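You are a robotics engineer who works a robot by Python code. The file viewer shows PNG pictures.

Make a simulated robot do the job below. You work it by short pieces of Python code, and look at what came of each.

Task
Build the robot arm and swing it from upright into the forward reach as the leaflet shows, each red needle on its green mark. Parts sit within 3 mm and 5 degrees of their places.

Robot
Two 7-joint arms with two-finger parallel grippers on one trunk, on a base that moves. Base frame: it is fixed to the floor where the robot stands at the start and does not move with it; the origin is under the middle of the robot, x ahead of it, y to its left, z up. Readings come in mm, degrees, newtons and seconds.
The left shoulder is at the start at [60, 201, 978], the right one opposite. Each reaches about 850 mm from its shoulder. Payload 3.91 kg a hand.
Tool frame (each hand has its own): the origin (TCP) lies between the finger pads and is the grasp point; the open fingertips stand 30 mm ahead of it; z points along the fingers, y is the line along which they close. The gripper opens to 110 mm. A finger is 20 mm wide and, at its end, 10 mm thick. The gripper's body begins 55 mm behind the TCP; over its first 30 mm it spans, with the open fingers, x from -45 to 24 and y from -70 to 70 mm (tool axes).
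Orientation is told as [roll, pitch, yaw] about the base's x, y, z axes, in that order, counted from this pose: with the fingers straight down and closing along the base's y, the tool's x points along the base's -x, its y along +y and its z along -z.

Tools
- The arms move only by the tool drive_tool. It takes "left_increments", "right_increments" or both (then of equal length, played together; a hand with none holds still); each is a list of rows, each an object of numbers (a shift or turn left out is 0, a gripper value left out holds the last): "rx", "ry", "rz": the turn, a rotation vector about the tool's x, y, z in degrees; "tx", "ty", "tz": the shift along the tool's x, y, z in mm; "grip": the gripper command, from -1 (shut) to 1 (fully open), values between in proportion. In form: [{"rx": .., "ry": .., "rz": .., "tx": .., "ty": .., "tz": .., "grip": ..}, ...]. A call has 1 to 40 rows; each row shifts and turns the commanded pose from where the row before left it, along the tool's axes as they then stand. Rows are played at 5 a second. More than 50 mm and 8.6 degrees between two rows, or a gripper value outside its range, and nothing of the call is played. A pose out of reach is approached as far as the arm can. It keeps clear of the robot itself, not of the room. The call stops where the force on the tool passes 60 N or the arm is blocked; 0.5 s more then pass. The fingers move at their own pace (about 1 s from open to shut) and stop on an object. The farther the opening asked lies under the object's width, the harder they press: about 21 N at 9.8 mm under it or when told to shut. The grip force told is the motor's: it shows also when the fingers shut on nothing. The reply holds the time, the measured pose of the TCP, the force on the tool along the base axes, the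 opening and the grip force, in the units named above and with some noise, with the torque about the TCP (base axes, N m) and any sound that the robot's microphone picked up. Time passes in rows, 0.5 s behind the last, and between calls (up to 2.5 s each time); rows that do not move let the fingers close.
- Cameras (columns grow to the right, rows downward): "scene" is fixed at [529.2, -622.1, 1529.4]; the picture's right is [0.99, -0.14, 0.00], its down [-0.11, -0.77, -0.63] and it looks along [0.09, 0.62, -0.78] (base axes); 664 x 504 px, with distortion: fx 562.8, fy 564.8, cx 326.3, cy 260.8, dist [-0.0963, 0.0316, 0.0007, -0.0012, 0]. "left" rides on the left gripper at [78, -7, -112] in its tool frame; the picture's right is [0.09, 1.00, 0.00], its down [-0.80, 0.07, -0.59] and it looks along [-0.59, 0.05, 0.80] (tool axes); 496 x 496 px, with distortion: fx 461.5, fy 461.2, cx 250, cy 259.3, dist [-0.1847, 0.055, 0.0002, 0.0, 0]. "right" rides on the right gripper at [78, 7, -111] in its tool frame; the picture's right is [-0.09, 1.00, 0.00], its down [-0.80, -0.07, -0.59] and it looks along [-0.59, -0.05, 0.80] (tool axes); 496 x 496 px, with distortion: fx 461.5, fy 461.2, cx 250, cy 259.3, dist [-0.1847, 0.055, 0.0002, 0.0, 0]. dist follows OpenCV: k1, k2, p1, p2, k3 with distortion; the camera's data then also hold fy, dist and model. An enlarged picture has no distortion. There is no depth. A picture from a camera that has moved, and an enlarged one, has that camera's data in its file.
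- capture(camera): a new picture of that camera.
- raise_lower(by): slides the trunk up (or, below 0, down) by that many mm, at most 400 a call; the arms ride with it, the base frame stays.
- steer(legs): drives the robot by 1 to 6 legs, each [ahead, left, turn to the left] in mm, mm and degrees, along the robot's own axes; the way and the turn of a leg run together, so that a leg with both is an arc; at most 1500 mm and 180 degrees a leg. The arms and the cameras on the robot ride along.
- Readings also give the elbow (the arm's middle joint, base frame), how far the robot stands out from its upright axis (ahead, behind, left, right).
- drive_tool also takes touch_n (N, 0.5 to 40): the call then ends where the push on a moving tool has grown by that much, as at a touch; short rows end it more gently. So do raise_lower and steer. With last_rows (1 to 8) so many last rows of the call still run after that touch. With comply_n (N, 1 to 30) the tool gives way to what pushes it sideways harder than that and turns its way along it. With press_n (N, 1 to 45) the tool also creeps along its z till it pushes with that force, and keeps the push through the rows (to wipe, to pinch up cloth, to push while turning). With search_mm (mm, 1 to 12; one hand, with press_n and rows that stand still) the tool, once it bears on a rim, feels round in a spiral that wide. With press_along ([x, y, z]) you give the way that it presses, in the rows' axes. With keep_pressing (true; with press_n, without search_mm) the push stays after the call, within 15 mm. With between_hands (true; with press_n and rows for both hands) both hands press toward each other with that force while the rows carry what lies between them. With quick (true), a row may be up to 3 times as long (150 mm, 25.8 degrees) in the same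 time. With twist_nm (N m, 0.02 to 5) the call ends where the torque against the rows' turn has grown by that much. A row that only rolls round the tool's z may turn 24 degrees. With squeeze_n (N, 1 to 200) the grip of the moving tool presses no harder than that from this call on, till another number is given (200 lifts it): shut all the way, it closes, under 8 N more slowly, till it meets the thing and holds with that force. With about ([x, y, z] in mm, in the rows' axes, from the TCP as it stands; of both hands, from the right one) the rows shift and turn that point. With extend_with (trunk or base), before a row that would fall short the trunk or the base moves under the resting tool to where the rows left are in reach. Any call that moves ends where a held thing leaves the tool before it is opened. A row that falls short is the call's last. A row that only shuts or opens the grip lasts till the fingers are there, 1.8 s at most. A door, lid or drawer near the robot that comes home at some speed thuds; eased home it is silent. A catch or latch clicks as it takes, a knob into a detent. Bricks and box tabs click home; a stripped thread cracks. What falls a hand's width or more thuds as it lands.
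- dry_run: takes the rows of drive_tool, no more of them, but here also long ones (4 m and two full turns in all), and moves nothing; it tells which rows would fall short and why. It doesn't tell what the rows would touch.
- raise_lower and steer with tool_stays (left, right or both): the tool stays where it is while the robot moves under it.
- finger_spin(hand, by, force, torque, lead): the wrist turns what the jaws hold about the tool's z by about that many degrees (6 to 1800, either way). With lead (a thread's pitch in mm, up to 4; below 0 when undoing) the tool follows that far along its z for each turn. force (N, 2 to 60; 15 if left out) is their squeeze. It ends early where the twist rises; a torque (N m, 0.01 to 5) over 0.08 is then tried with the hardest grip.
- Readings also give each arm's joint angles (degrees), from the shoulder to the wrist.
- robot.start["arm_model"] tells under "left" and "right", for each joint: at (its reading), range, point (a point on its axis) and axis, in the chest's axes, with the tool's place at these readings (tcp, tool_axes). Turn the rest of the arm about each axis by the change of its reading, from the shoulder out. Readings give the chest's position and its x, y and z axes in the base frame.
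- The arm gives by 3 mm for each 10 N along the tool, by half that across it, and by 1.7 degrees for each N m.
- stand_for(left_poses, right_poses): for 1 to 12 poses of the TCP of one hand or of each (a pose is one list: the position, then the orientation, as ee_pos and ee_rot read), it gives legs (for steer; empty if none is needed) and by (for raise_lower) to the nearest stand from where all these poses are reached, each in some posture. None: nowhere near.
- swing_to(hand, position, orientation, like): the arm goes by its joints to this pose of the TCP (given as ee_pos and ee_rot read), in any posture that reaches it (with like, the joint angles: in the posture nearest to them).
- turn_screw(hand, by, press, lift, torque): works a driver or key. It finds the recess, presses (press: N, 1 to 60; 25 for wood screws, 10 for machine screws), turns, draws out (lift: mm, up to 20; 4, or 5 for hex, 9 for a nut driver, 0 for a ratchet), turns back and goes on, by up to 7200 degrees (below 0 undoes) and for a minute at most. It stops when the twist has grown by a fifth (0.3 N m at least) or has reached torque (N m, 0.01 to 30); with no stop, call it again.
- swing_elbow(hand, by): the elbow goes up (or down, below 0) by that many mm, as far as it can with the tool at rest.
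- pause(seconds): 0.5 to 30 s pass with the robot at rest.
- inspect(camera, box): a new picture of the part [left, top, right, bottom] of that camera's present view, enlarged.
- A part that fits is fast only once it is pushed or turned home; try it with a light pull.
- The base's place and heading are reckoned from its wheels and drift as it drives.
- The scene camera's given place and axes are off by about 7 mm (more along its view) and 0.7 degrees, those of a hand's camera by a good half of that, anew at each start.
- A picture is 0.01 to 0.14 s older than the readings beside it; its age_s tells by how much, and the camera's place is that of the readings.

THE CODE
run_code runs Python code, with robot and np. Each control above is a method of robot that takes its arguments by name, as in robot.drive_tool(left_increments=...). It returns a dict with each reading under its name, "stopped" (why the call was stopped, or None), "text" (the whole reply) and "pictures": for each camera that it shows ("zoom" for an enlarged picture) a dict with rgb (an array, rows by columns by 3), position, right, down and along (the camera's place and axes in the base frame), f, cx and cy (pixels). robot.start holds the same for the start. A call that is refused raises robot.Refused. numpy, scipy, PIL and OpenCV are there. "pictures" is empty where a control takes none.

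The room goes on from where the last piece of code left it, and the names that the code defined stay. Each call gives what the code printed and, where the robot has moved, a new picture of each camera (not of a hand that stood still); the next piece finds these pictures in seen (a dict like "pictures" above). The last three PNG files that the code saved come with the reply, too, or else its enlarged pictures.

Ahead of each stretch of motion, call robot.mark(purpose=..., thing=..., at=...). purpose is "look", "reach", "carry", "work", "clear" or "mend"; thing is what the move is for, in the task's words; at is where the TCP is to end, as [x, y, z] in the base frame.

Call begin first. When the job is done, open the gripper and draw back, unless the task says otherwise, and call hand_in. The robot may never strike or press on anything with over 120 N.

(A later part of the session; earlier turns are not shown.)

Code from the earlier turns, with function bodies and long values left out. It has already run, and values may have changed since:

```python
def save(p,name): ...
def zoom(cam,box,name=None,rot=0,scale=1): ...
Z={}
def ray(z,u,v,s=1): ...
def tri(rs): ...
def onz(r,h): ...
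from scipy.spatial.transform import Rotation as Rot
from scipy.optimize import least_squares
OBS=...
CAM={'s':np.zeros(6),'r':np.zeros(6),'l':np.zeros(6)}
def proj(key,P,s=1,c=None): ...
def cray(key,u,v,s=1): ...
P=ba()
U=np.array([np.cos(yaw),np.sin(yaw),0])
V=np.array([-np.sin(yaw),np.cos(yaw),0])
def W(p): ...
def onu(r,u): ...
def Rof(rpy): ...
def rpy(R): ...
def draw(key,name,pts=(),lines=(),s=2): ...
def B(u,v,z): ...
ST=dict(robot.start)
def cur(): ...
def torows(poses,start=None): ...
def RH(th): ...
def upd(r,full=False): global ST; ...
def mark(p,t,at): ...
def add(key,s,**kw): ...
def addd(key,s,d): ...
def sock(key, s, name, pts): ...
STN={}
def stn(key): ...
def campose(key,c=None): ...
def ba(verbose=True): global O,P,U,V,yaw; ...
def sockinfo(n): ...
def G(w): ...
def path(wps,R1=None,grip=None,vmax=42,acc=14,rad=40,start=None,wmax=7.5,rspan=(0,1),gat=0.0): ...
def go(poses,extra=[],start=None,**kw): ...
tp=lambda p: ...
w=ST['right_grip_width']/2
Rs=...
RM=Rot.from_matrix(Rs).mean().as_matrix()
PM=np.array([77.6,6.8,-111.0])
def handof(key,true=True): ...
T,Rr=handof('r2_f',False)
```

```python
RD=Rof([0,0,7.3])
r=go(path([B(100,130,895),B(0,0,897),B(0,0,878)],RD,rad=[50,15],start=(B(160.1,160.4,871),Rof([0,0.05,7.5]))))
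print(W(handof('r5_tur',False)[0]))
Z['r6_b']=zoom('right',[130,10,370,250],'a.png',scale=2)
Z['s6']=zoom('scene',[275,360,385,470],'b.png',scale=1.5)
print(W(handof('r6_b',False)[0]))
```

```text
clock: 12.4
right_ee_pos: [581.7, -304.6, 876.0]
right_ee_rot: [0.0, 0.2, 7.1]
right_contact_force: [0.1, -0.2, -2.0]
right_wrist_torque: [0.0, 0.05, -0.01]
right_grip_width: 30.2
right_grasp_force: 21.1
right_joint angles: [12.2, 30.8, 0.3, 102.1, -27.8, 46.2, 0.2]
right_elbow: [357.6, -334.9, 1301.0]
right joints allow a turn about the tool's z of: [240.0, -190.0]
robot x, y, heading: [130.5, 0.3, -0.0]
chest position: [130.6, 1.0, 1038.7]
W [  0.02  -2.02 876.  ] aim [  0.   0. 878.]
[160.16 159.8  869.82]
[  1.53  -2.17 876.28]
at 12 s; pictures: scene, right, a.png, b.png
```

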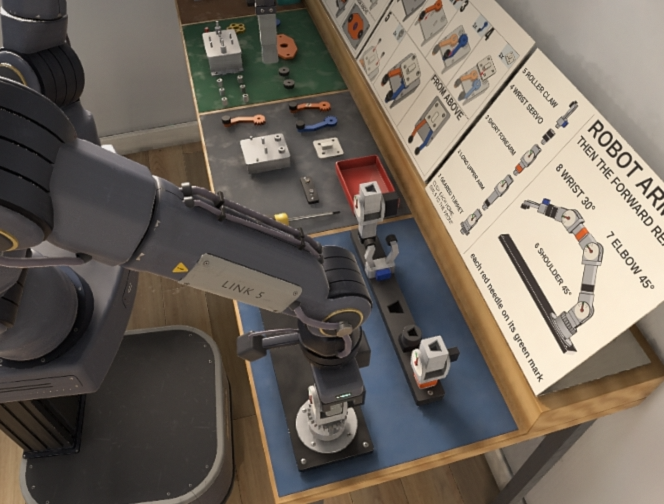

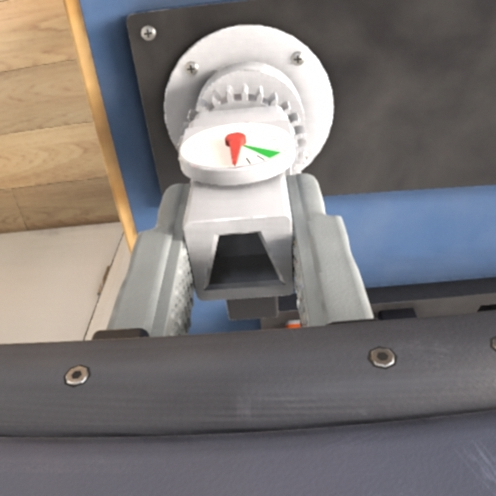

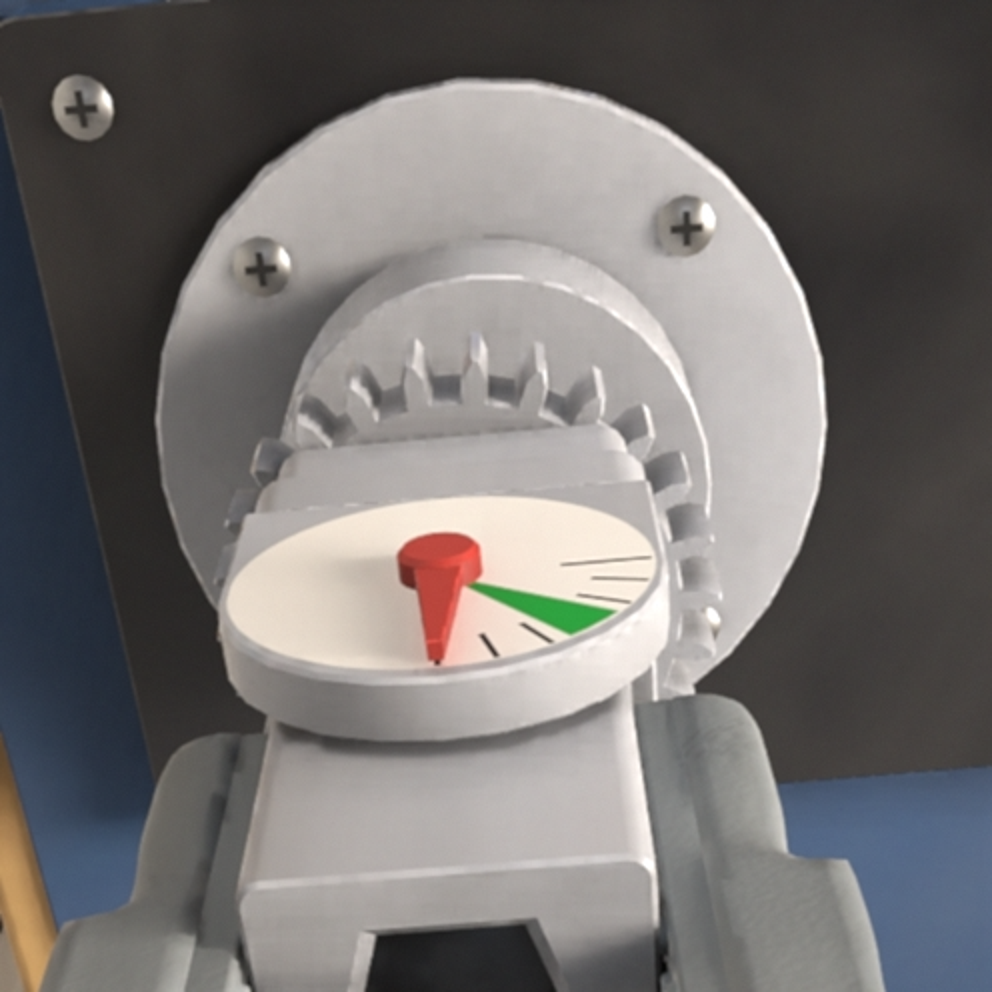

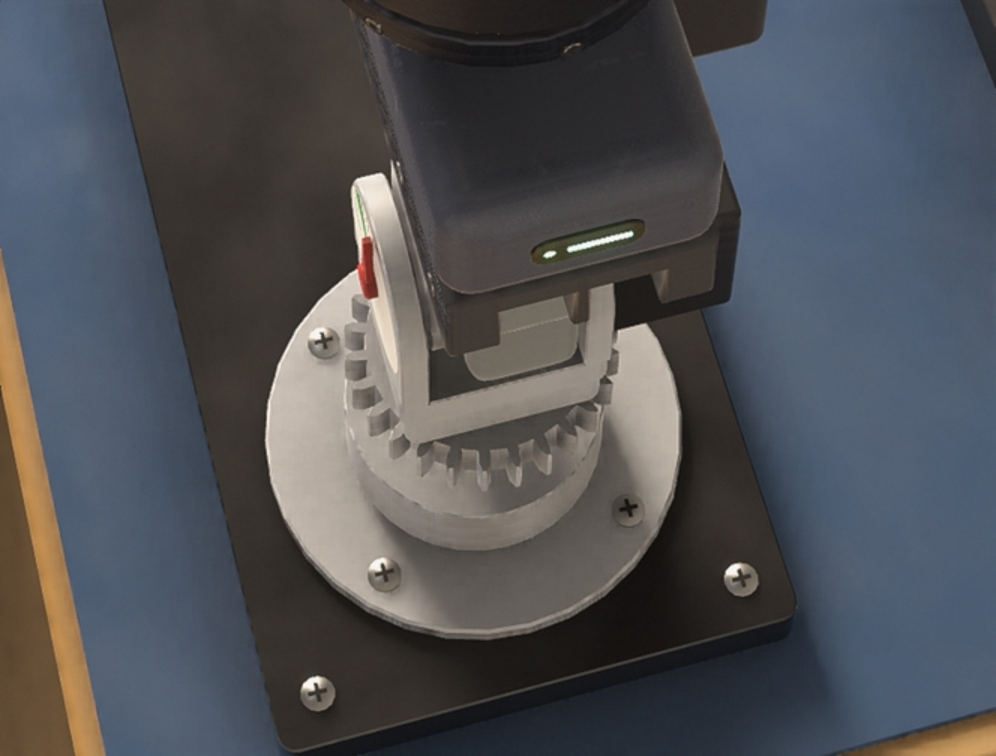

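```python
import inspect as _i
addd('r6_b',2,{'p--':(81,108),'f--':(261,269),'f-+':(686,228)})
def locate(st,obs,sp=1.5,sr=0.12):
    # obs: list of (key, world point, u, v, scale)
    def res(x):
        r=[]
        for k,p,u,v,s in obs:
            r+=list((proj(k,p,s,CAM['r']+x)[0]-[u,v])/s/Z[k]['f']*np.linalg.norm(p-Z[k]['position'])/0.15)
        return np.r_[r,x[:3]/sp,x[3:]/sr]
    s=least_squares(res,np.zeros(6)); STN[st]=s.x; a,b=handof(obs[0][0]); print('located',W(a),rpy(b),'cost',round(s.cost,1),s.x); return a,b
H6=locate('r6',[(k,P[p],u,v,s) for k,p,u,v,s in OBS if k=='r6_b'])
H4=locate('r4',[('r4_tur',P['tur'+c],*q,2) for c,q in zip(['n+','w+','w-','n-'],[(534,578),(617,760),(338,778),(378,589)])])
p,e=tri([cray('r6_b',440,548,2),cray('s6',363,282,1.5)]); print('hub',W(p),e)
p,e=tri([cray('r6_b',243,516,2),cray('s6',403,410,1.5)]); print('corner',W(p),e, W(onz(cray('r6_b',646,481,2),p[2])))
p,e=tri([cray('r3_tur',459,264,2),cray('r1_tur',484,383,2),cray('s_tur',352,428,1.5)]); print('hub in rack',W(p),e)
p,e=tri([cray('r3_tur',288,232,2),cray('r1_tur',292,349,2),cray('s_tur',393,571,1.5)]); print('corner in rack',W(p),e)
```

```text
located [  1.21  -2.99 877.49] [0.15 0.15 7.11] cost 1.0 [-0.81  0.52 -1.13 -0.   -0.01 -0.03]
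located [160.3  160.39 839.08] [-0.2   0.07  7.51] cost 0.3 [0.31 0.25 0.86 0.   0.   0.  ]
hub [-22.73  -2.99 844.82] [0.3, 0.3]
corner [-20.11 -22.07 825.98] [0.14, 0.14] [-19.9   15.77 825.98]
hub in rack [136.58 160.37 806.82] [0.06, 0.19, 0.18]
corner in rack [139.26 141.61 787.65] [0.3, 0.31, 0.34]
at 12 s; pictures: none, as the robot has not moved
```

```python
def wrow(du=0,dv=0,dz=0,**k):
    t=cur()[1].T@(U*du+V*dv+np.array([0,0,dz])); return dict(tx=float(t[0]),ty=float(t[1]),tz=float(t[2]),**k)
def drv(rows,**kw):
    r=upd(robot.drive_tool(right_increments=rows,**kw)); print('W',W(cur()[0]),'stopped',r['stopped']); return r
mark('work','geared turret',B(0,0,855.5))
r=drv([wrow(-1.1,3.0,-1.5),wrow(dz=-2),wrow(dz=-3)]+[wrow(dz=-3)]*6,touch_n=6)
```

```text
clock: 15.0
right_ee_pos: [580.8, -301.6, 856.3]
right_ee_rot: [-0.2, -0.1, 7.1]
right_contact_force: [2.2, 0.1, -2.8]
right_wrist_torque: [-0.15, -0.06, -0.01]
right_grip_width: 30.2
right_grasp_force: 21.8
right_joint angles: [11.9, 33.2, -0.8, 103.2, -29.1, 42.6, 1.8]
right_elbow: [368.4, -334.0, 1292.1]
right joints allow a turn about the tool's z of: [240.0, -200.0]
robot x, y, heading: [130.5, 0.3, -0.0]
chest position: [130.7, 1.0, 1038.6]
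heard: snap
stopped in row 9 (right hand): the force on the tool changed by as much as was asked; the commanded pose now lies on the row's line, as far along as the tool got
W [ -0.49   1.07 856.3 ] stopped stopped in row 9 (right hand): the force on the tool changed by as much as was asked; the commanded pose now lies on the row's line, as far along as the tool got
at 15 s; pictures: scene, right
```

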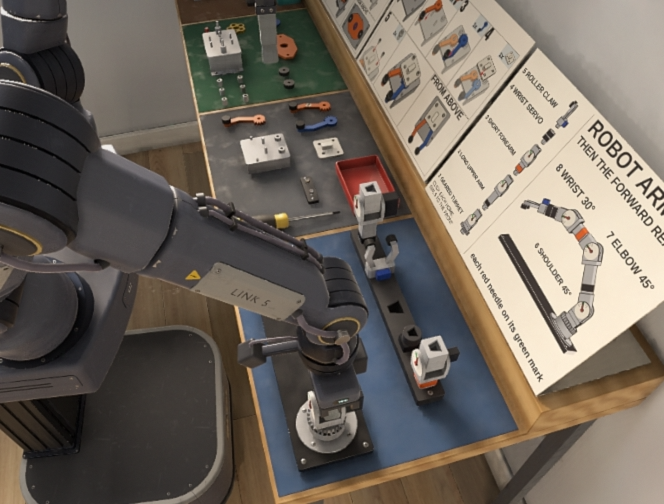

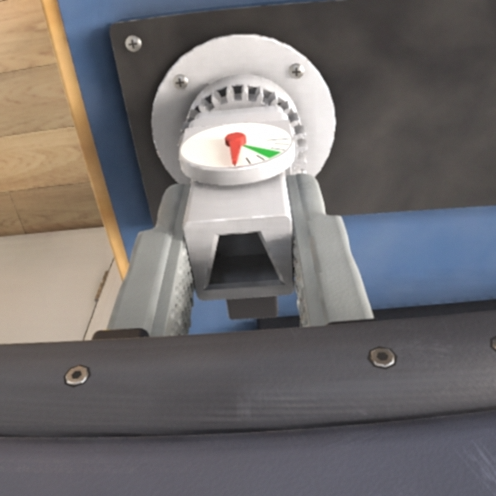

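```python
r=drv([wrow(dz=-2.5),wrow(dz=-2.5)],touch_n=15)
r=drv([wrow(dz=3),wrow(dz=3),{},{}])
```

```text
clock: 15.7
right_ee_pos: [580.8, -301.5, 856.3]
right_ee_rot: [-0.2, -0.1, 7.1]
right_contact_force: [1.1, -2.6, 11.7]
right_wrist_torque: [-0.08, 0.07, 0.05]
right_grip_width: 30.2
right_grasp_force: 20.9
right_joint angles: [12.0, 33.4, -0.8, 103.1, -29.1, 42.6, 1.8]
right_elbow: [370.0, -332.9, 1287.1]
right joints allow a turn about the tool's z of: [240.0, -200.0]
robot x, y, heading: [130.5, 0.3, -0.0]
chest position: [129.4, 2.0, 1039.0]
W [ -0.48   1.17 856.3 ] stopped None
clock: 16.6
right_ee_pos: [580.8, -301.5, 856.3]
right_ee_rot: [-0.2, -0.1, 7.1]
right_contact_force: [3.5, -2.1, -3.6]
right_mean force: [2.78, -1.68, -3.75]
right_wrist_torque: [-0.11, -0.07, 0.0]
right_grip_width: 30.2
right_grasp_force: 21.0
right_joint angles: [11.9, 33.1, -0.9, 103.3, -29.1, 42.6, 1.8]
right_elbow: [369.6, -332.2, 1293.8]
right joints allow a turn about the tool's z of: [240.0, -200.0]
robot x, y, heading: [130.5, 0.3, -0.0]
chest position: [130.4, -0.5, 1037.3]
W [ -0.48   1.17 856.3 ] stopped None
at 17 s; pictures: scene
```

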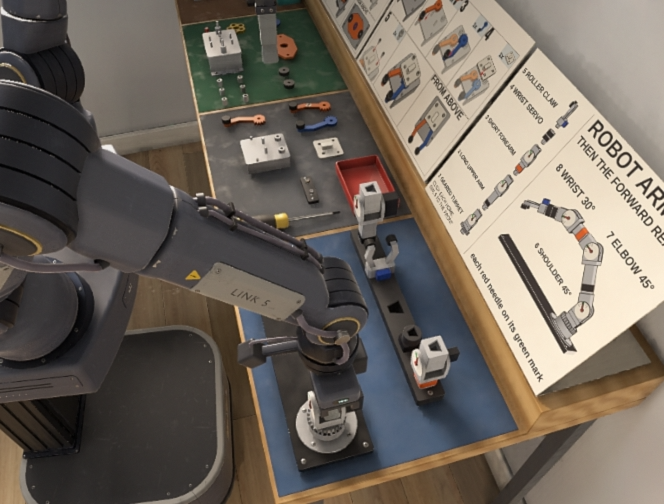

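```python
r=drv([wrow(dz=1.3),{},{}])
if r['right_mean force'][2]<-5.5 and cur()[0][2]<857.5:
    mark('clear','geared turret',B(0,0,900))
    r=drv([wrow(dz=-2.3,grip=G(54)),{},{},{}])
    mark('reach','long upper arm',B(160,315.3,879))
    r=go(path([B(0,0,945),B(159.8,315.3,950),B(159.8,315.3,925)],RD,rad=[50,20],start=(B(0,0,856),Rof([0,0,7.1]))))
    Z['r7_up']=zoom('right',[130,40,370,280],'a.png',scale=2)
    print(W(handof('r7_up',False)[0]))
    Z['s7']=zoom('scene',[275,360,385,470],'b.png',scale=1.5)
```

```text
clock: 17.3
right_ee_pos: [580.8, -301.5, 856.3]
right_ee_rot: [-0.2, -0.1, 7.1]
right_contact_force: [4.9, -3.7, -9.6]
right_mean force: [4.37, -3.69, -8.47]
right_wrist_torque: [-0.06, -0.13, 0.01]
right_grip_width: 30.2
right_grasp_force: 20.9
right_joint angles: [11.8, 33.0, -0.9, 103.4, -29.1, 42.5, 1.9]
right_elbow: [369.8, -331.8, 1290.6]
right joints allow a turn about the tool's z of: [240.0, -200.0]
robot x, y, heading: [130.5, 0.3, -0.0]
chest position: [130.8, -0.8, 1037.3]
W [ -0.48   1.17 856.3 ] stopped None
clock: 18.2
right_ee_pos: [580.2, -301.6, 855.4]
right_ee_rot: [0.1, -0.1, 7.1]
right_contact_force: [0.7, -0.2, 0.3]
right_mean force: [0.49, 0.06, -0.89]
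right_wrist_torque: [0.04, 0.02, -0.02]
right_grip_width: 53.8
right_grasp_force: 0.0
right_joint angles: [12.1, 33.0, -0.7, 103.4, -28.8, 42.6, 1.5]
right_elbow: [371.6, -334.7, 1288.2]
right joints allow a turn about the tool's z of: [240.0, -200.0]
robot x, y, heading: [130.4, 0.4, -0.0]
chest position: [129.9, -0.2, 1037.5]
W [ -1.09   1.14 855.4 ] stopped None
clock: 21.6
right_ee_pos: [701.2, 29.9, 926.7]
right_ee_rot: [-0.1, 0.2, 7.5]
right_contact_force: [0.4, 0.4, -0.2]
right_wrist_torque: [-0.02, 0.0, 0.0]
right_grip_width: 53.8
right_grasp_force: 0.0
right_joint angles: [-23.4, 61.2, 5.4, 58.3, -23.9, 71.6, 28.7]
right_elbow: [462.0, -144.0, 1231.7]
right joints allow a turn about the tool's z of: [170.0, -210.0]
robot x, y, heading: [130.5, 0.3, -0.0]
chest position: [131.1, 1.3, 1038.8]
W [160.55 314.84 926.7 ] aim [159.8 315.3 925. ]
[159.99 315.99 926.87]
at 22 s; pictures: scene, right, a.png, b.png
```

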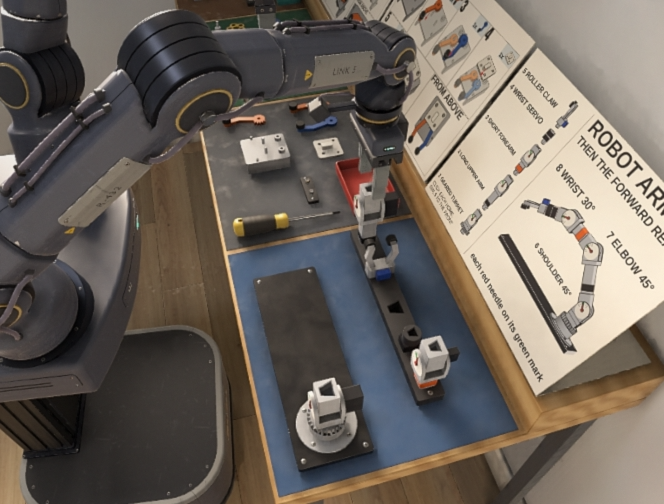

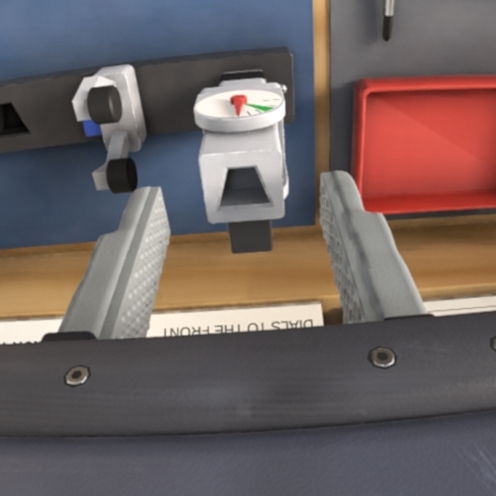

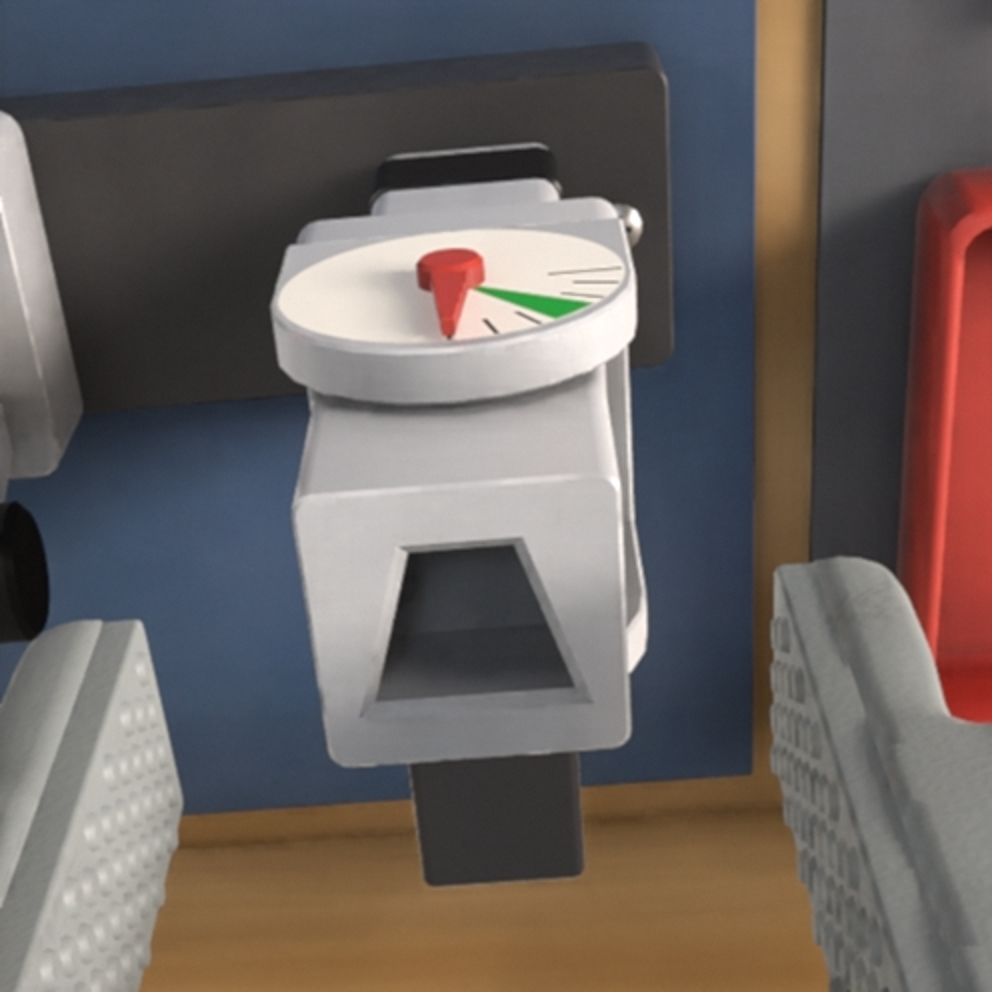

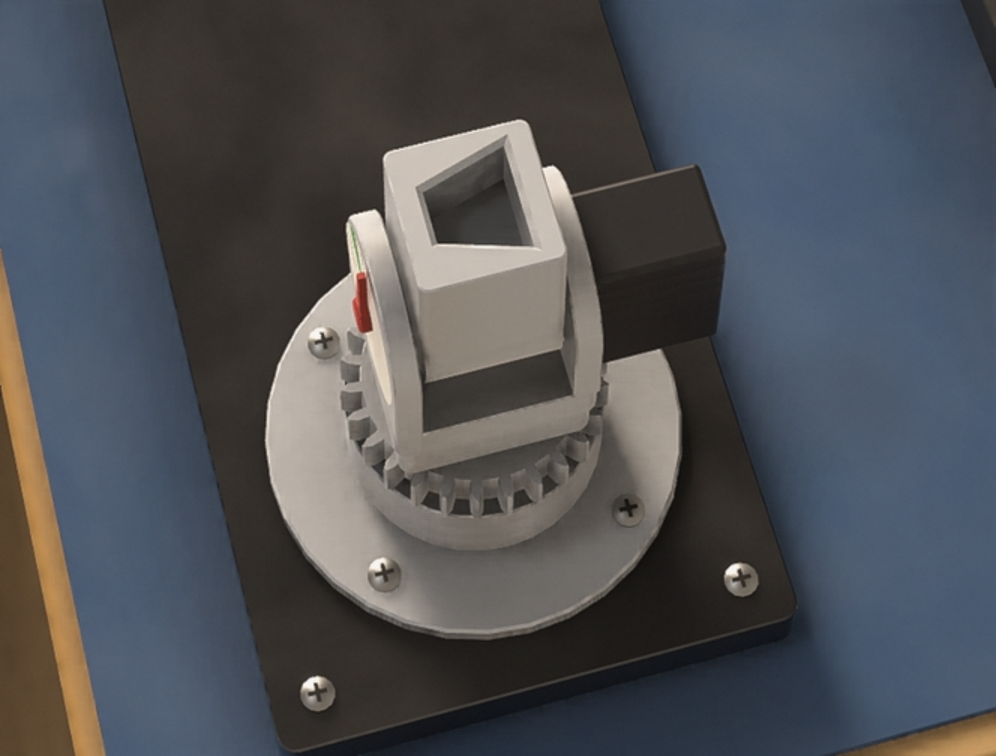

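```python
OBS[:]=[o for o in OBS if not(o[0]=='s_up' and o[1]=='upw-')]
sock('r7_up',2,'up',[(524,537),(594,703),(361,718),(395,546)])
addd('r7_up',2,{'uphub':(450,260)})
addd('r3_tur',2,{'turhub':(459,264)});addd('r1_tur',2,{'turhub':(484,383)})
ba()
for n in ['','tur','up','fore','servo']: sockinfo(n)
for k in ['r6_b','r7_up']:
    for t in (False,True): a,b=handof(k,t); print(k,t,W(a),rpy(b))
print(W(P['uphub']),W(P['turhub']))
for h in (858,859,860): print(h,np.mean([W(onz(cray('s7',*q,1.5),h)) for q in [(415,186),(510,133),(542,249),(432,246)]],0))
```

```text
cost 49.9 O [ 581.36 -301.95    0.  ] yaw 7.049755411668434
{'s': array([4.91, 4.6 , 3.81, 0.31, 0.19, 0.11]), 'r': array([ 1.75, -1.25, -0.76,  0.06,  0.33,  0.3 ]), 'l': array([ 1.45, -1.82,  1.22, -0.06,  0.19,  0.11])} {'l': array([ 0.56, -0.84, -1.19,  0.03,  0.02,  0.08]), 'l1': array([ 0.01,  0.01,  0.17, -0.01,  0.01, -0.01]), 'r': array([ 1.62, -0.14, -1.23,  0.  ,  0.07,  0.06]), 'r1': array([ 0.12,  0.04,  0.32, -0.04,  0.01, -0.03]), 'r2': array([-0.87,  0.58,  0.31, -0.01, -0.03,  0.02]), 'r3': array([ 0.93, -0.26, -0.29,  0.03,  0.04,  0.01]), 'r6': array([-0.32,  0.03, -0.32,  0.01, -0.02, -0.01]), 'r4': array([0.31, 0.25, 0.86, 0.  , 0.  , 0.  ]), 'r7': array([-0.03, -0.33, -0.07,  0.01, -0.01,  0.01])}
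base [ -0.04  -0.05 773.24] yaw [-0.41  0.41] z [773.23 773.23 773.26 773.24]
tur [160.2  160.24 843.08] yaw [ 0.14 -0.06] z [843.08 843.08 843.09 843.07]
up [160.2  315.76 882.78] yaw [-0.78 -0.42] z [882.77 882.79 882.79 882.78]
fore [160.14  25.18 854.96] yaw [-0.21 -0.32] z [854.96 854.96 854.97 854.97]
servo [159.95  90.11 790.28] yaw [-0.11  0.33] z [790.28 790.28 790.3  790.27]
r6_b False [  1.52  -2.81 876.28] [0.18 0.15 7.09]
r6_b True [  1.32  -3.17 876.54] [0.16 0.16 7.09]
r7_up False [159.1  315.79 926.87] [-0.03  0.17  7.49]
r7_up True [158.77 315.77 926.71] [-0.03  0.19  7.48]
[135.97 315.75 847.58] [136.57 160.24 806.42]
858 [  0.17   0.7  858.  ]
859 [  0.04   0.23 859.  ]
860 [ -0.09  -0.25 860.  ]
at 22 s; pictures: none, as the robot has not moved
```

```python
RD=Rof([0,0,7.15])
r=go(path([B(160.2,315.8,879)],RD,acc=8,start=handof('r7_up')))
Z['r8_up']=zoom('right',[110,60,390,340],'a.png',scale=2)
print(W(handof('r8_up',False)[0]))
```

```text
clock: 22.9
right_ee_pos: [702.0, 32.5, 879.7]
right_ee_rot: [0.3, 0.0, 7.1]
right_contact_force: [0.2, 0.4, -1.1]
right_wrist_torque: [0.02, 0.01, 0.0]
right_grip_width: 53.8
right_grasp_force: 0.0
right_joint angles: [-21.6, 65.0, 5.9, 60.1, -25.9, 65.8, 30.5]
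right_elbow: [471.8, -143.5, 1211.1]
right joints allow a turn about the tool's z of: [170.0, -220.0]
robot x, y, heading: [130.5, 0.3, -0.0]
chest position: [131.2, 1.4, 1038.9]
W [160.78 317.12 879.7 ] aim [160.2 315.8 879. ]
[160.1  317.26 877.22]
at 23 s; pictures: scene, right, a.png
```

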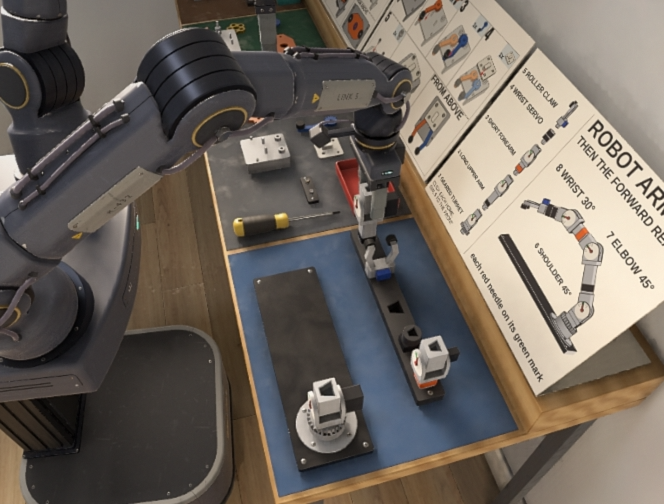

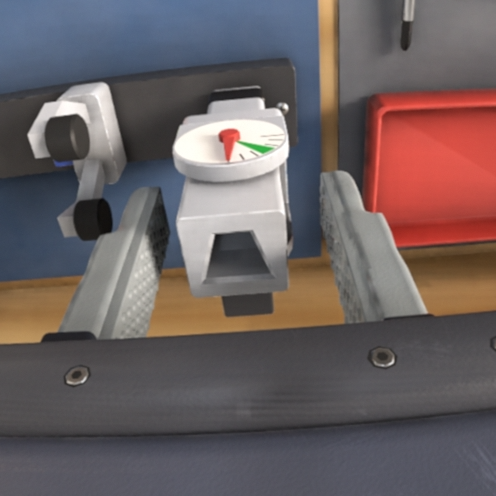

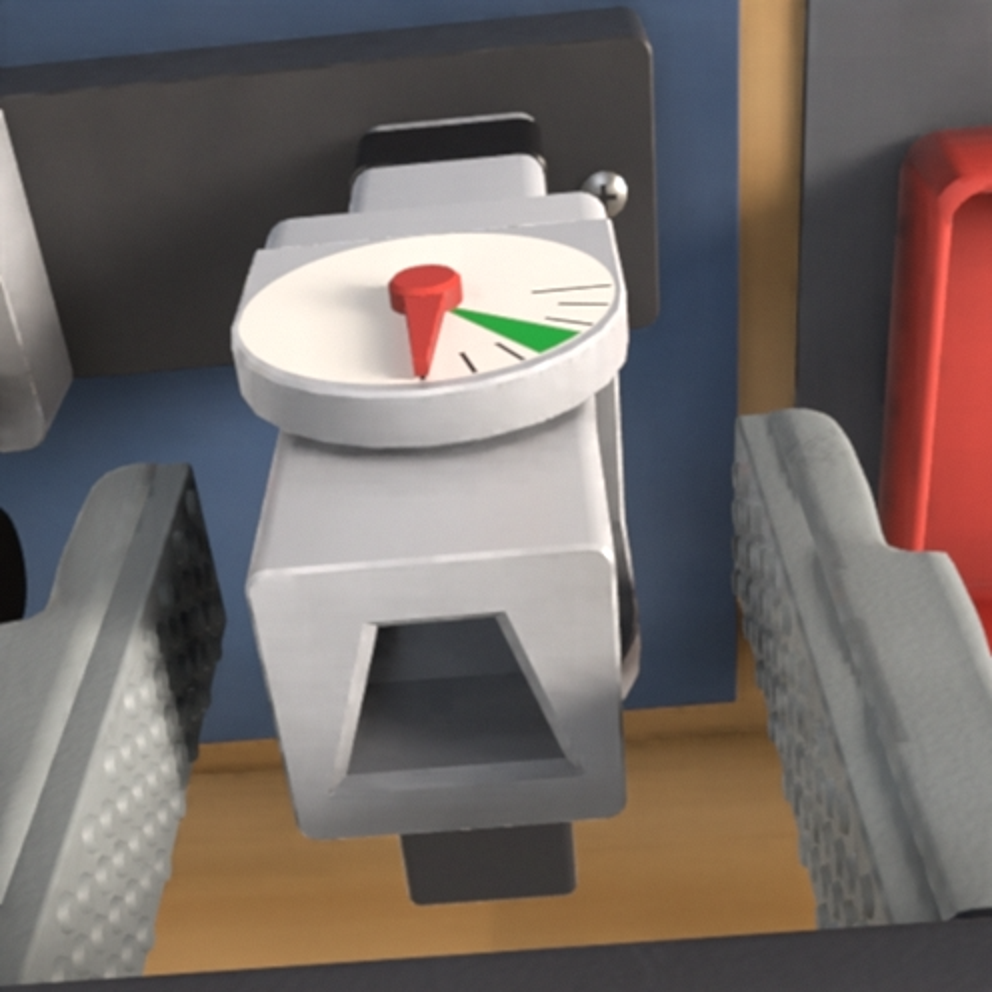

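```python
CN=['n+','w+','w-','n-']
H=locate('r8',[('r8_up',P['up'+c],*q,2) for c,q in zip(CN,[(505,610),(585,777),(329,794),(364,622)])]+[('r8_up',P['uphub'],425,279,2),('r8_up',P['rk+'],603,194,2)])
d=np.array([160.2,315.8,0])-W(H[0]); print(d)
r=drv([wrow(np.clip(d[0],-2,2),np.clip(d[1],-3,3),grip=-1),{},{},{},{}])
if 24<ST['right_grip_width']<34:
    mark('carry','long upper arm',B(0,0,981))
    r=drv([dict(tz=-4),dict(tz=-8),dict(tz=-10)],touch_n=15)
    Z['r9_up']=zoom('right',[110,60,390,340],'b.png',scale=2)
```

```text
located [161.24 317.53 879.27] [ 0.26 -0.36  6.92] cost 14.7 [ 0.26  1.52 -0.99 -0.25  0.05  0.08]
[  -1.04   -1.73 -879.27]
clock: 24.0
right_ee_pos: [701.3, 30.7, 878.8]
right_ee_rot: [0.2, 0.1, 7.1]
right_contact_force: [0.5, 0.8, -0.4]
right_mean force: [-0.35, 0.0, 0.0]
right_wrist_torque: [0.04, -0.05, -0.04]
right_grip_width: 30.2
right_grasp_force: 20.8
right_joint angles: [-21.6, 64.9, 5.9, 60.2, -25.8, 66.0, 30.4]
right_elbow: [476.0, -145.0, 1213.3]
right joints allow a turn about the tool's z of: [170.0, -220.0]
robot x, y, heading: [130.5, 0.3, -0.0]
chest position: [131.2, 1.3, 1038.9]
W [159.86 315.42 878.8 ] stopped None
clock: 25.6
right_ee_pos: [702.0, 33.1, 900.6]
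right_ee_rot: [0.2, 0.1, 7.2]
right_contact_force: [0.2, -0.4, -0.8]
right_wrist_torque: [-0.04, 0.01, 0.03]
right_grip_width: 30.2
right_grasp_force: 21.3
right_joint angles: [-22.3, 63.2, 6.1, 59.5, -25.3, 68.4, 30.2]
right_elbow: [468.5, -143.9, 1221.9]
right joints allow a turn about the tool's z of: [170.0, -220.0]
robot x, y, heading: [130.5, 0.3, -0.0]
chest position: [131.3, 1.3, 1038.9]
W [160.85 317.71 900.6 ] stopped None
at 26 s; pictures: scene, right, b.png
```

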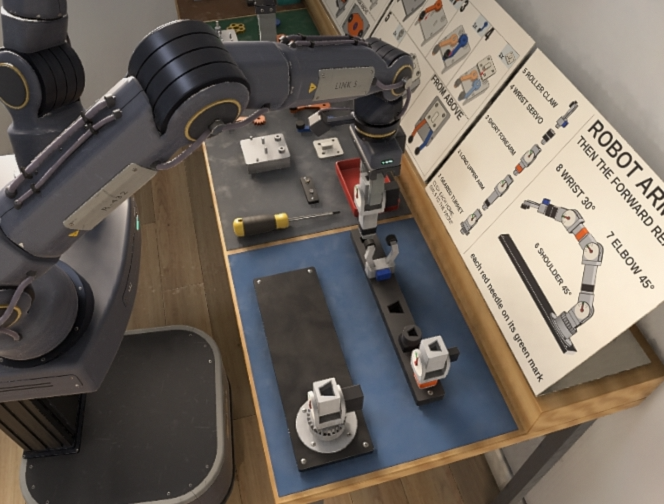

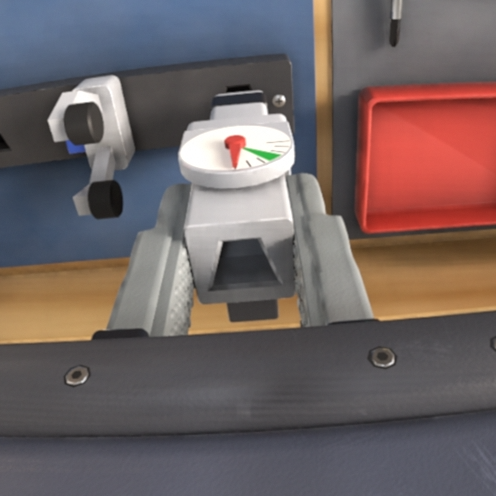

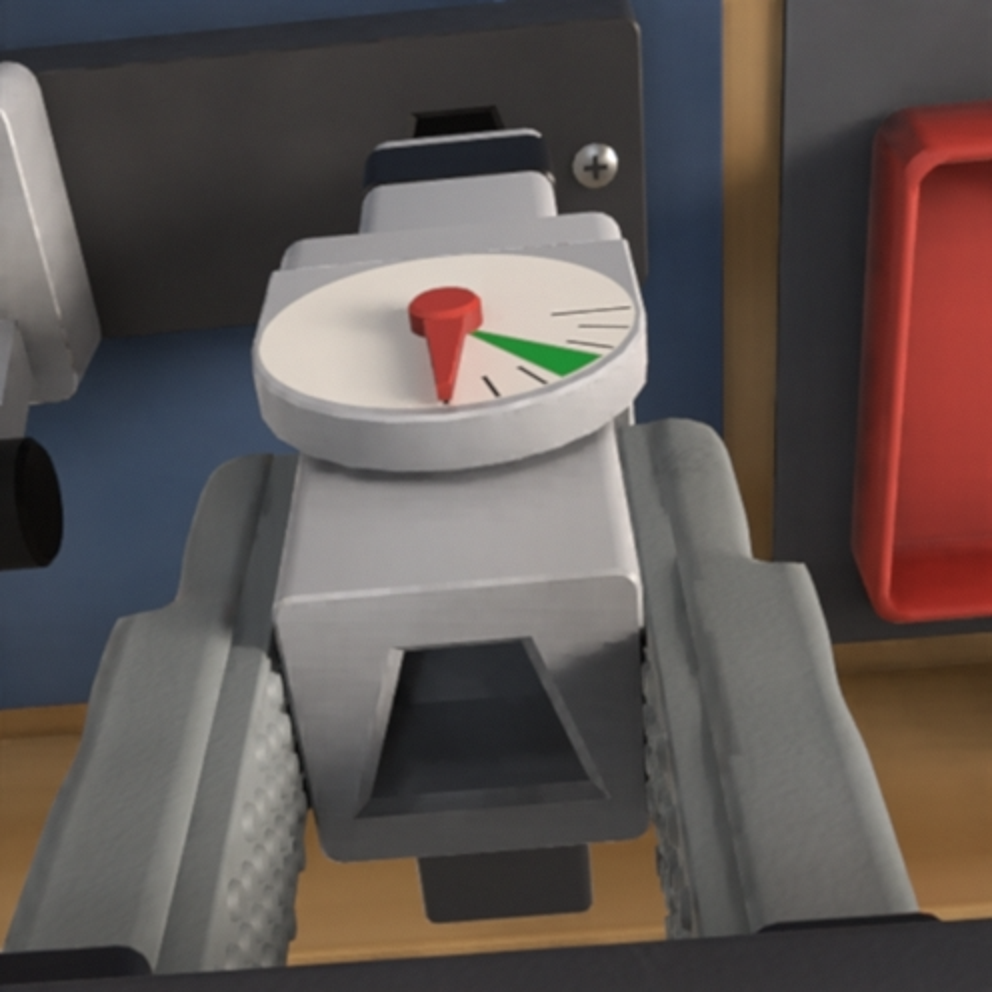

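```python
r=go(path([B(150,312,985),B(-1.2,0,1030),B(-1.2,0,1005)],Rof([0,0,7.05]),rad=[45,20],start=(B(159.5,316.3,901),Rof([0.2,0.05,7.15]))))
Z['r10_b']=zoom('right',[180,50,310,180],'a.png',scale=2)
Z['s10']=zoom('scene',[275,350,385,440],'b.png',scale=1.5)
print(W(handof('r10_b',False)[0]))
```

```text
clock: 28.8
right_ee_pos: [578.4, -305.5, 1003.0]
right_ee_rot: [0.3, 0.1, 7.2]
right_contact_force: [1.1, -0.4, -1.8]
right_wrist_torque: [-0.03, -0.03, -0.03]
right_grip_width: 30.2
right_grasp_force: 21.6
right_joint angles: [5.9, 18.1, 0.1, 95.4, -21.8, 65.9, -4.0]
right_elbow: [291.3, -321.4, 1335.5]
right joints allow a turn about the tool's z of: [240.0, -180.0]
robot x, y, heading: [130.5, 0.3, -0.0]
chest position: [128.6, 2.2, 1038.1]
W [  -3.37   -3.16 1003.  ] aim [  -1.2   -0.  1005. ]
[  -2.4    -2.14 1002.73]
at 29 s; pictures: scene, right, a.png, b.png
```

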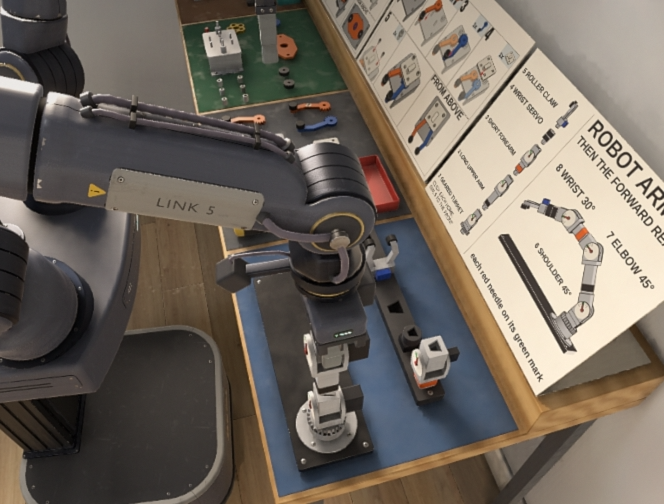

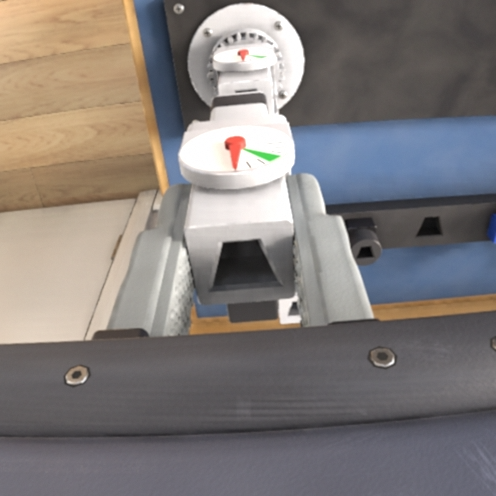

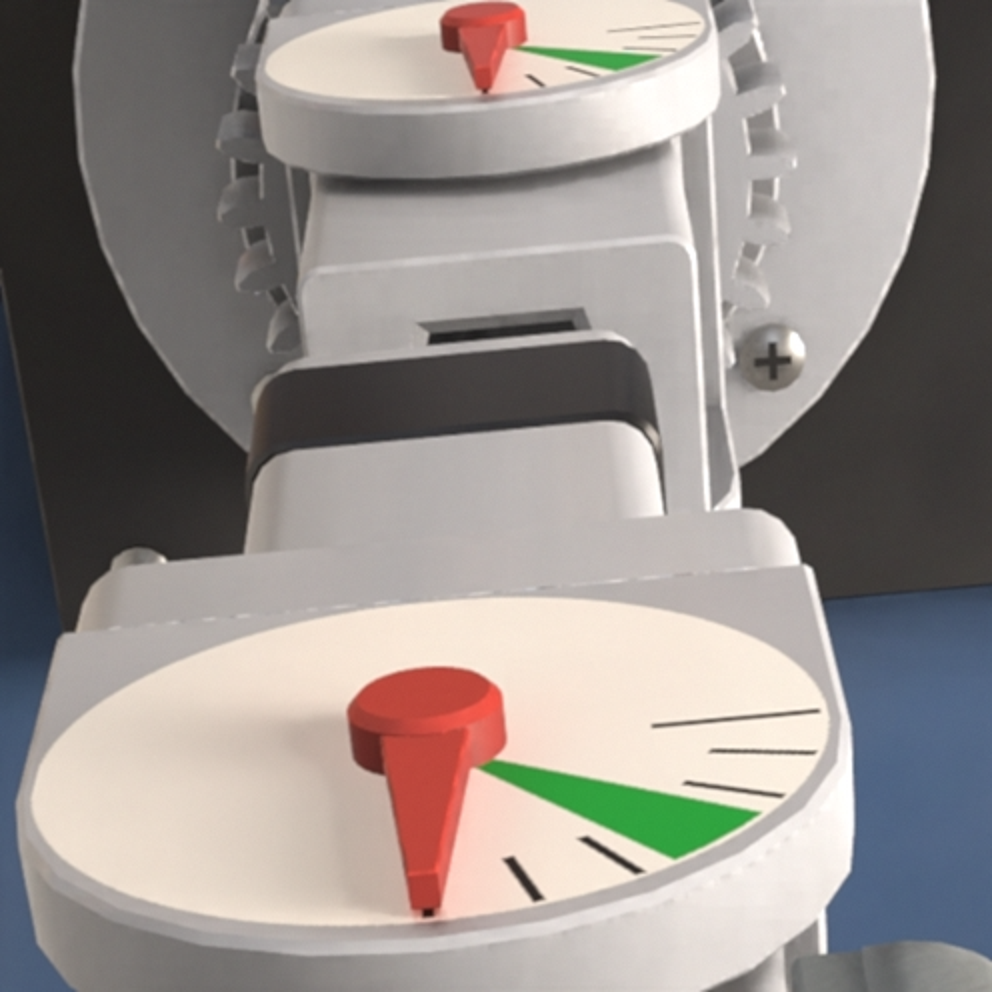

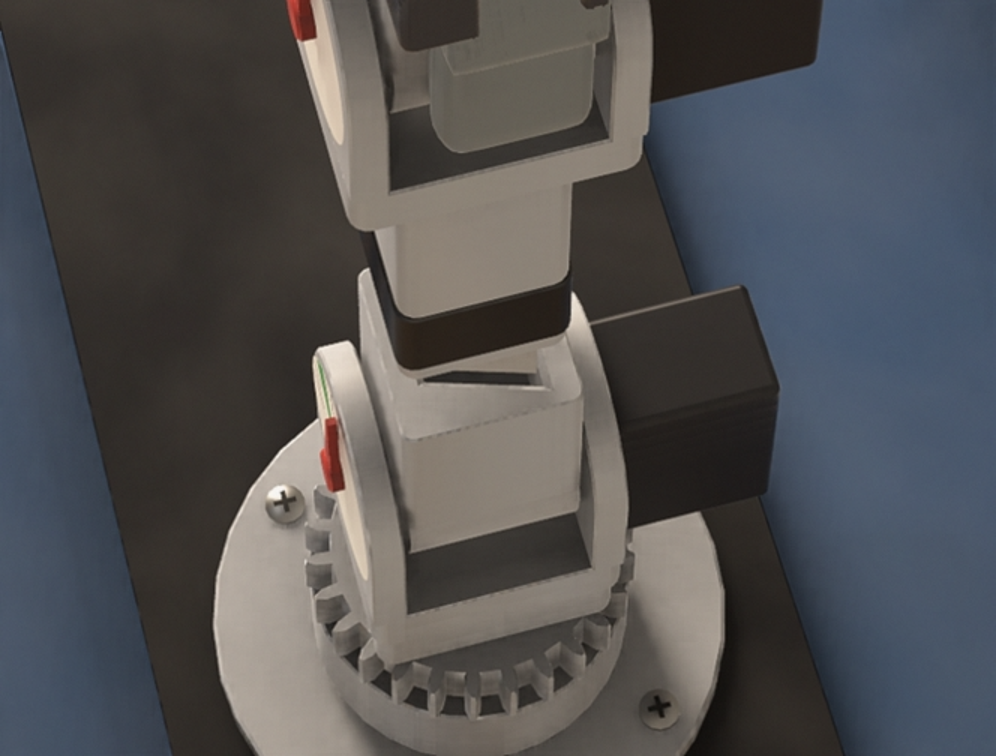

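```python
ZR=757.2
def moved(n,part,ztop):
    c=np.mean([P[part+k] for k in CN],0); return P[n]-c+B(0,0,ztop)
H=locate('r10',[('r10_b',moved('turn+','tur',859.2),583,306,2),('r10_b',moved('turn-','tur',859.2),416,324,2),('r10_b',P['f++'],772,361,2),('r10_b',moved('turhub','tur',859.2),483,14,2)])
zb=H[0][2]-(878.8-ZR); print(zb)
print('now edge',[W(onz(cray('r10_b',*q,2),zb)) for q in [(300,360),(600,331)]])
print('rack edge',[W(onz(cray('r7_up',*q,2),ZR))-[160.2,315.6,0] for q in [(400,153),(535,142)]])
print('now sides',[W(onz(cray('r10_b',*q,2),zb+17)) for q in [(246,485),(662,455)]])
print('rack sides',[W(onz(cray('r7_up',*q,2),ZR+17))-[160.2,315.6,0] for q in [(372,203),(561,188)]])
for h in (zb-14,zb-15,zb-16): print('peg',[W(onz(cray('s10',*q,1.5),h)) for q in [(537,375),(450,371)]])
print('sock',[W(onz(cray('s10',*q,1.5),859.2)) for q in [(554,391),(418,384)]])
print('bar bottom',[W(onz(cray('s10',*q,1.5),zb)) for q in [(425,375),(555,344),(395,355),(570,328)]])
```

```text
located [  -2.48   -2.26 1004.05] [0.3  0.03 7.07] cost 1.4 [-0.27  0.74 -1.09  0.01  0.06  0.  ]
882.4462067624435
now edge [array([-14.61, -13.47, 882.45]), array([-14.68,   7.33, 882.45])]
rack edge [array([-13.82,  -9.58, 757.2 ]), array([-13.73,  10.39, 757.2 ])]
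now sides [array([-11.86, -16.61, 899.45]), array([-11.33,  10.65, 899.45])]
rack sides [array([-11.51, -13.17, 774.2 ]), array([-11.36,  13.49, 774.2 ])]
peg [array([  6.76, -13.63, 868.45]), array([ -5.81,  -9.56, 868.45])]
peg [array([  6.9 , -13.17, 867.45]), array([ -5.68,  -9.09, 867.45])]
peg [array([  7.04, -12.72, 866.45]), array([ -5.56,  -8.63, 866.45])]
sock [array([  9.87, -12.62, 859.2 ]), array([ -9.97,  -6.06, 859.2 ])]
bar bottom [array([-11.28, -15.71, 882.45]), array([  8.7 , -15.95, 882.45]), array([-14.77, -11.44, 882.45]), array([ 11.57, -14.04, 882.45])]
at 29 s; pictures: none, as the robot has not moved
```

```python
mark('work','long upper arm',B(-1.2,0.7,981))
r=drv([wrow(1.2,2.9,-2),wrow(dz=-3),wrow(dz=-3)]+[wrow(dz=-3)]*6,touch_n=7)
```

```text
clock: 30.5
right_ee_pos: [578.7, -303.5, 994.1]
right_ee_rot: [0.3, -0.1, 7.1]
right_contact_force: [1.0, 1.0, -1.0]
right_wrist_torque: [-0.02, -0.07, 0.03]
right_grip_width: 30.1
right_grasp_force: 21.2
right_joint angles: [5.9, 18.5, -0.1, 96.8, -22.0, 64.1, -3.4]
right_elbow: [296.5, -322.1, 1337.9]
right joints allow a turn about the tool's z of: [240.0, -180.0]
robot x, y, heading: [130.5, 0.3, -0.0]
chest position: [128.7, 2.2, 1038.0]
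stopped in row 6 (right hand): the force on the tool changed by as much as was asked; the commanded pose now lies on the row's line, as far along as the tool got
W [ -2.83  -1.21 994.1 ] stopped stopped in row 6 (right hand): the force on the tool changed by as much as was asked; the commanded pose now lies on the row's line, as far along as the tool got
at 31 s; pictures: scene, right
```

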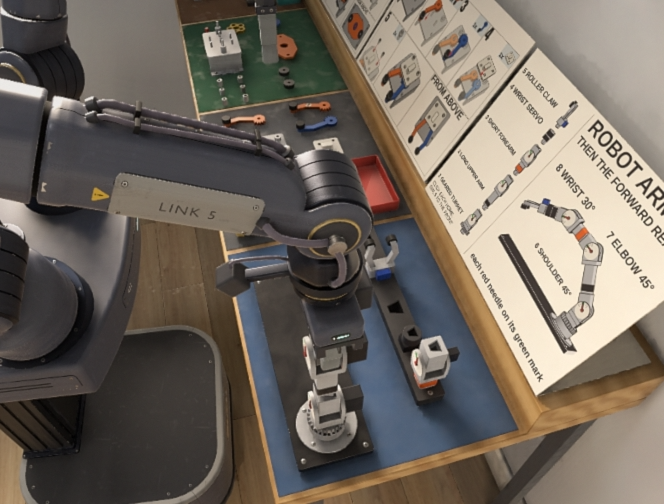

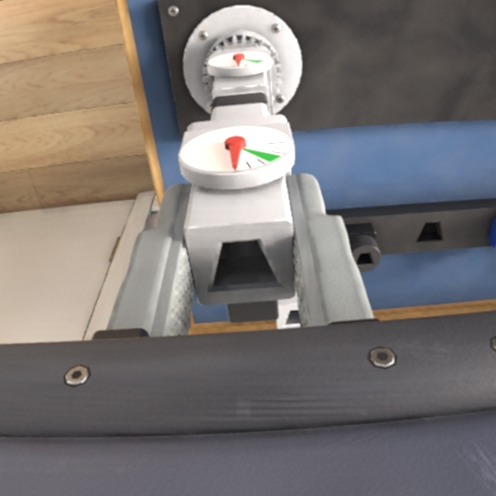

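```python
Z['r11_b']=zoom('right',[180,30,310,160],'a.png',scale=2)
Z['s11']=zoom('scene',[275,350,385,440],'b.png',scale=1.5)
print(W(handof('r11_b',False)[0]))
```

```text
[ -4.07   0.53 994.15]
at 31 s; pictures: a.png, b.png
```

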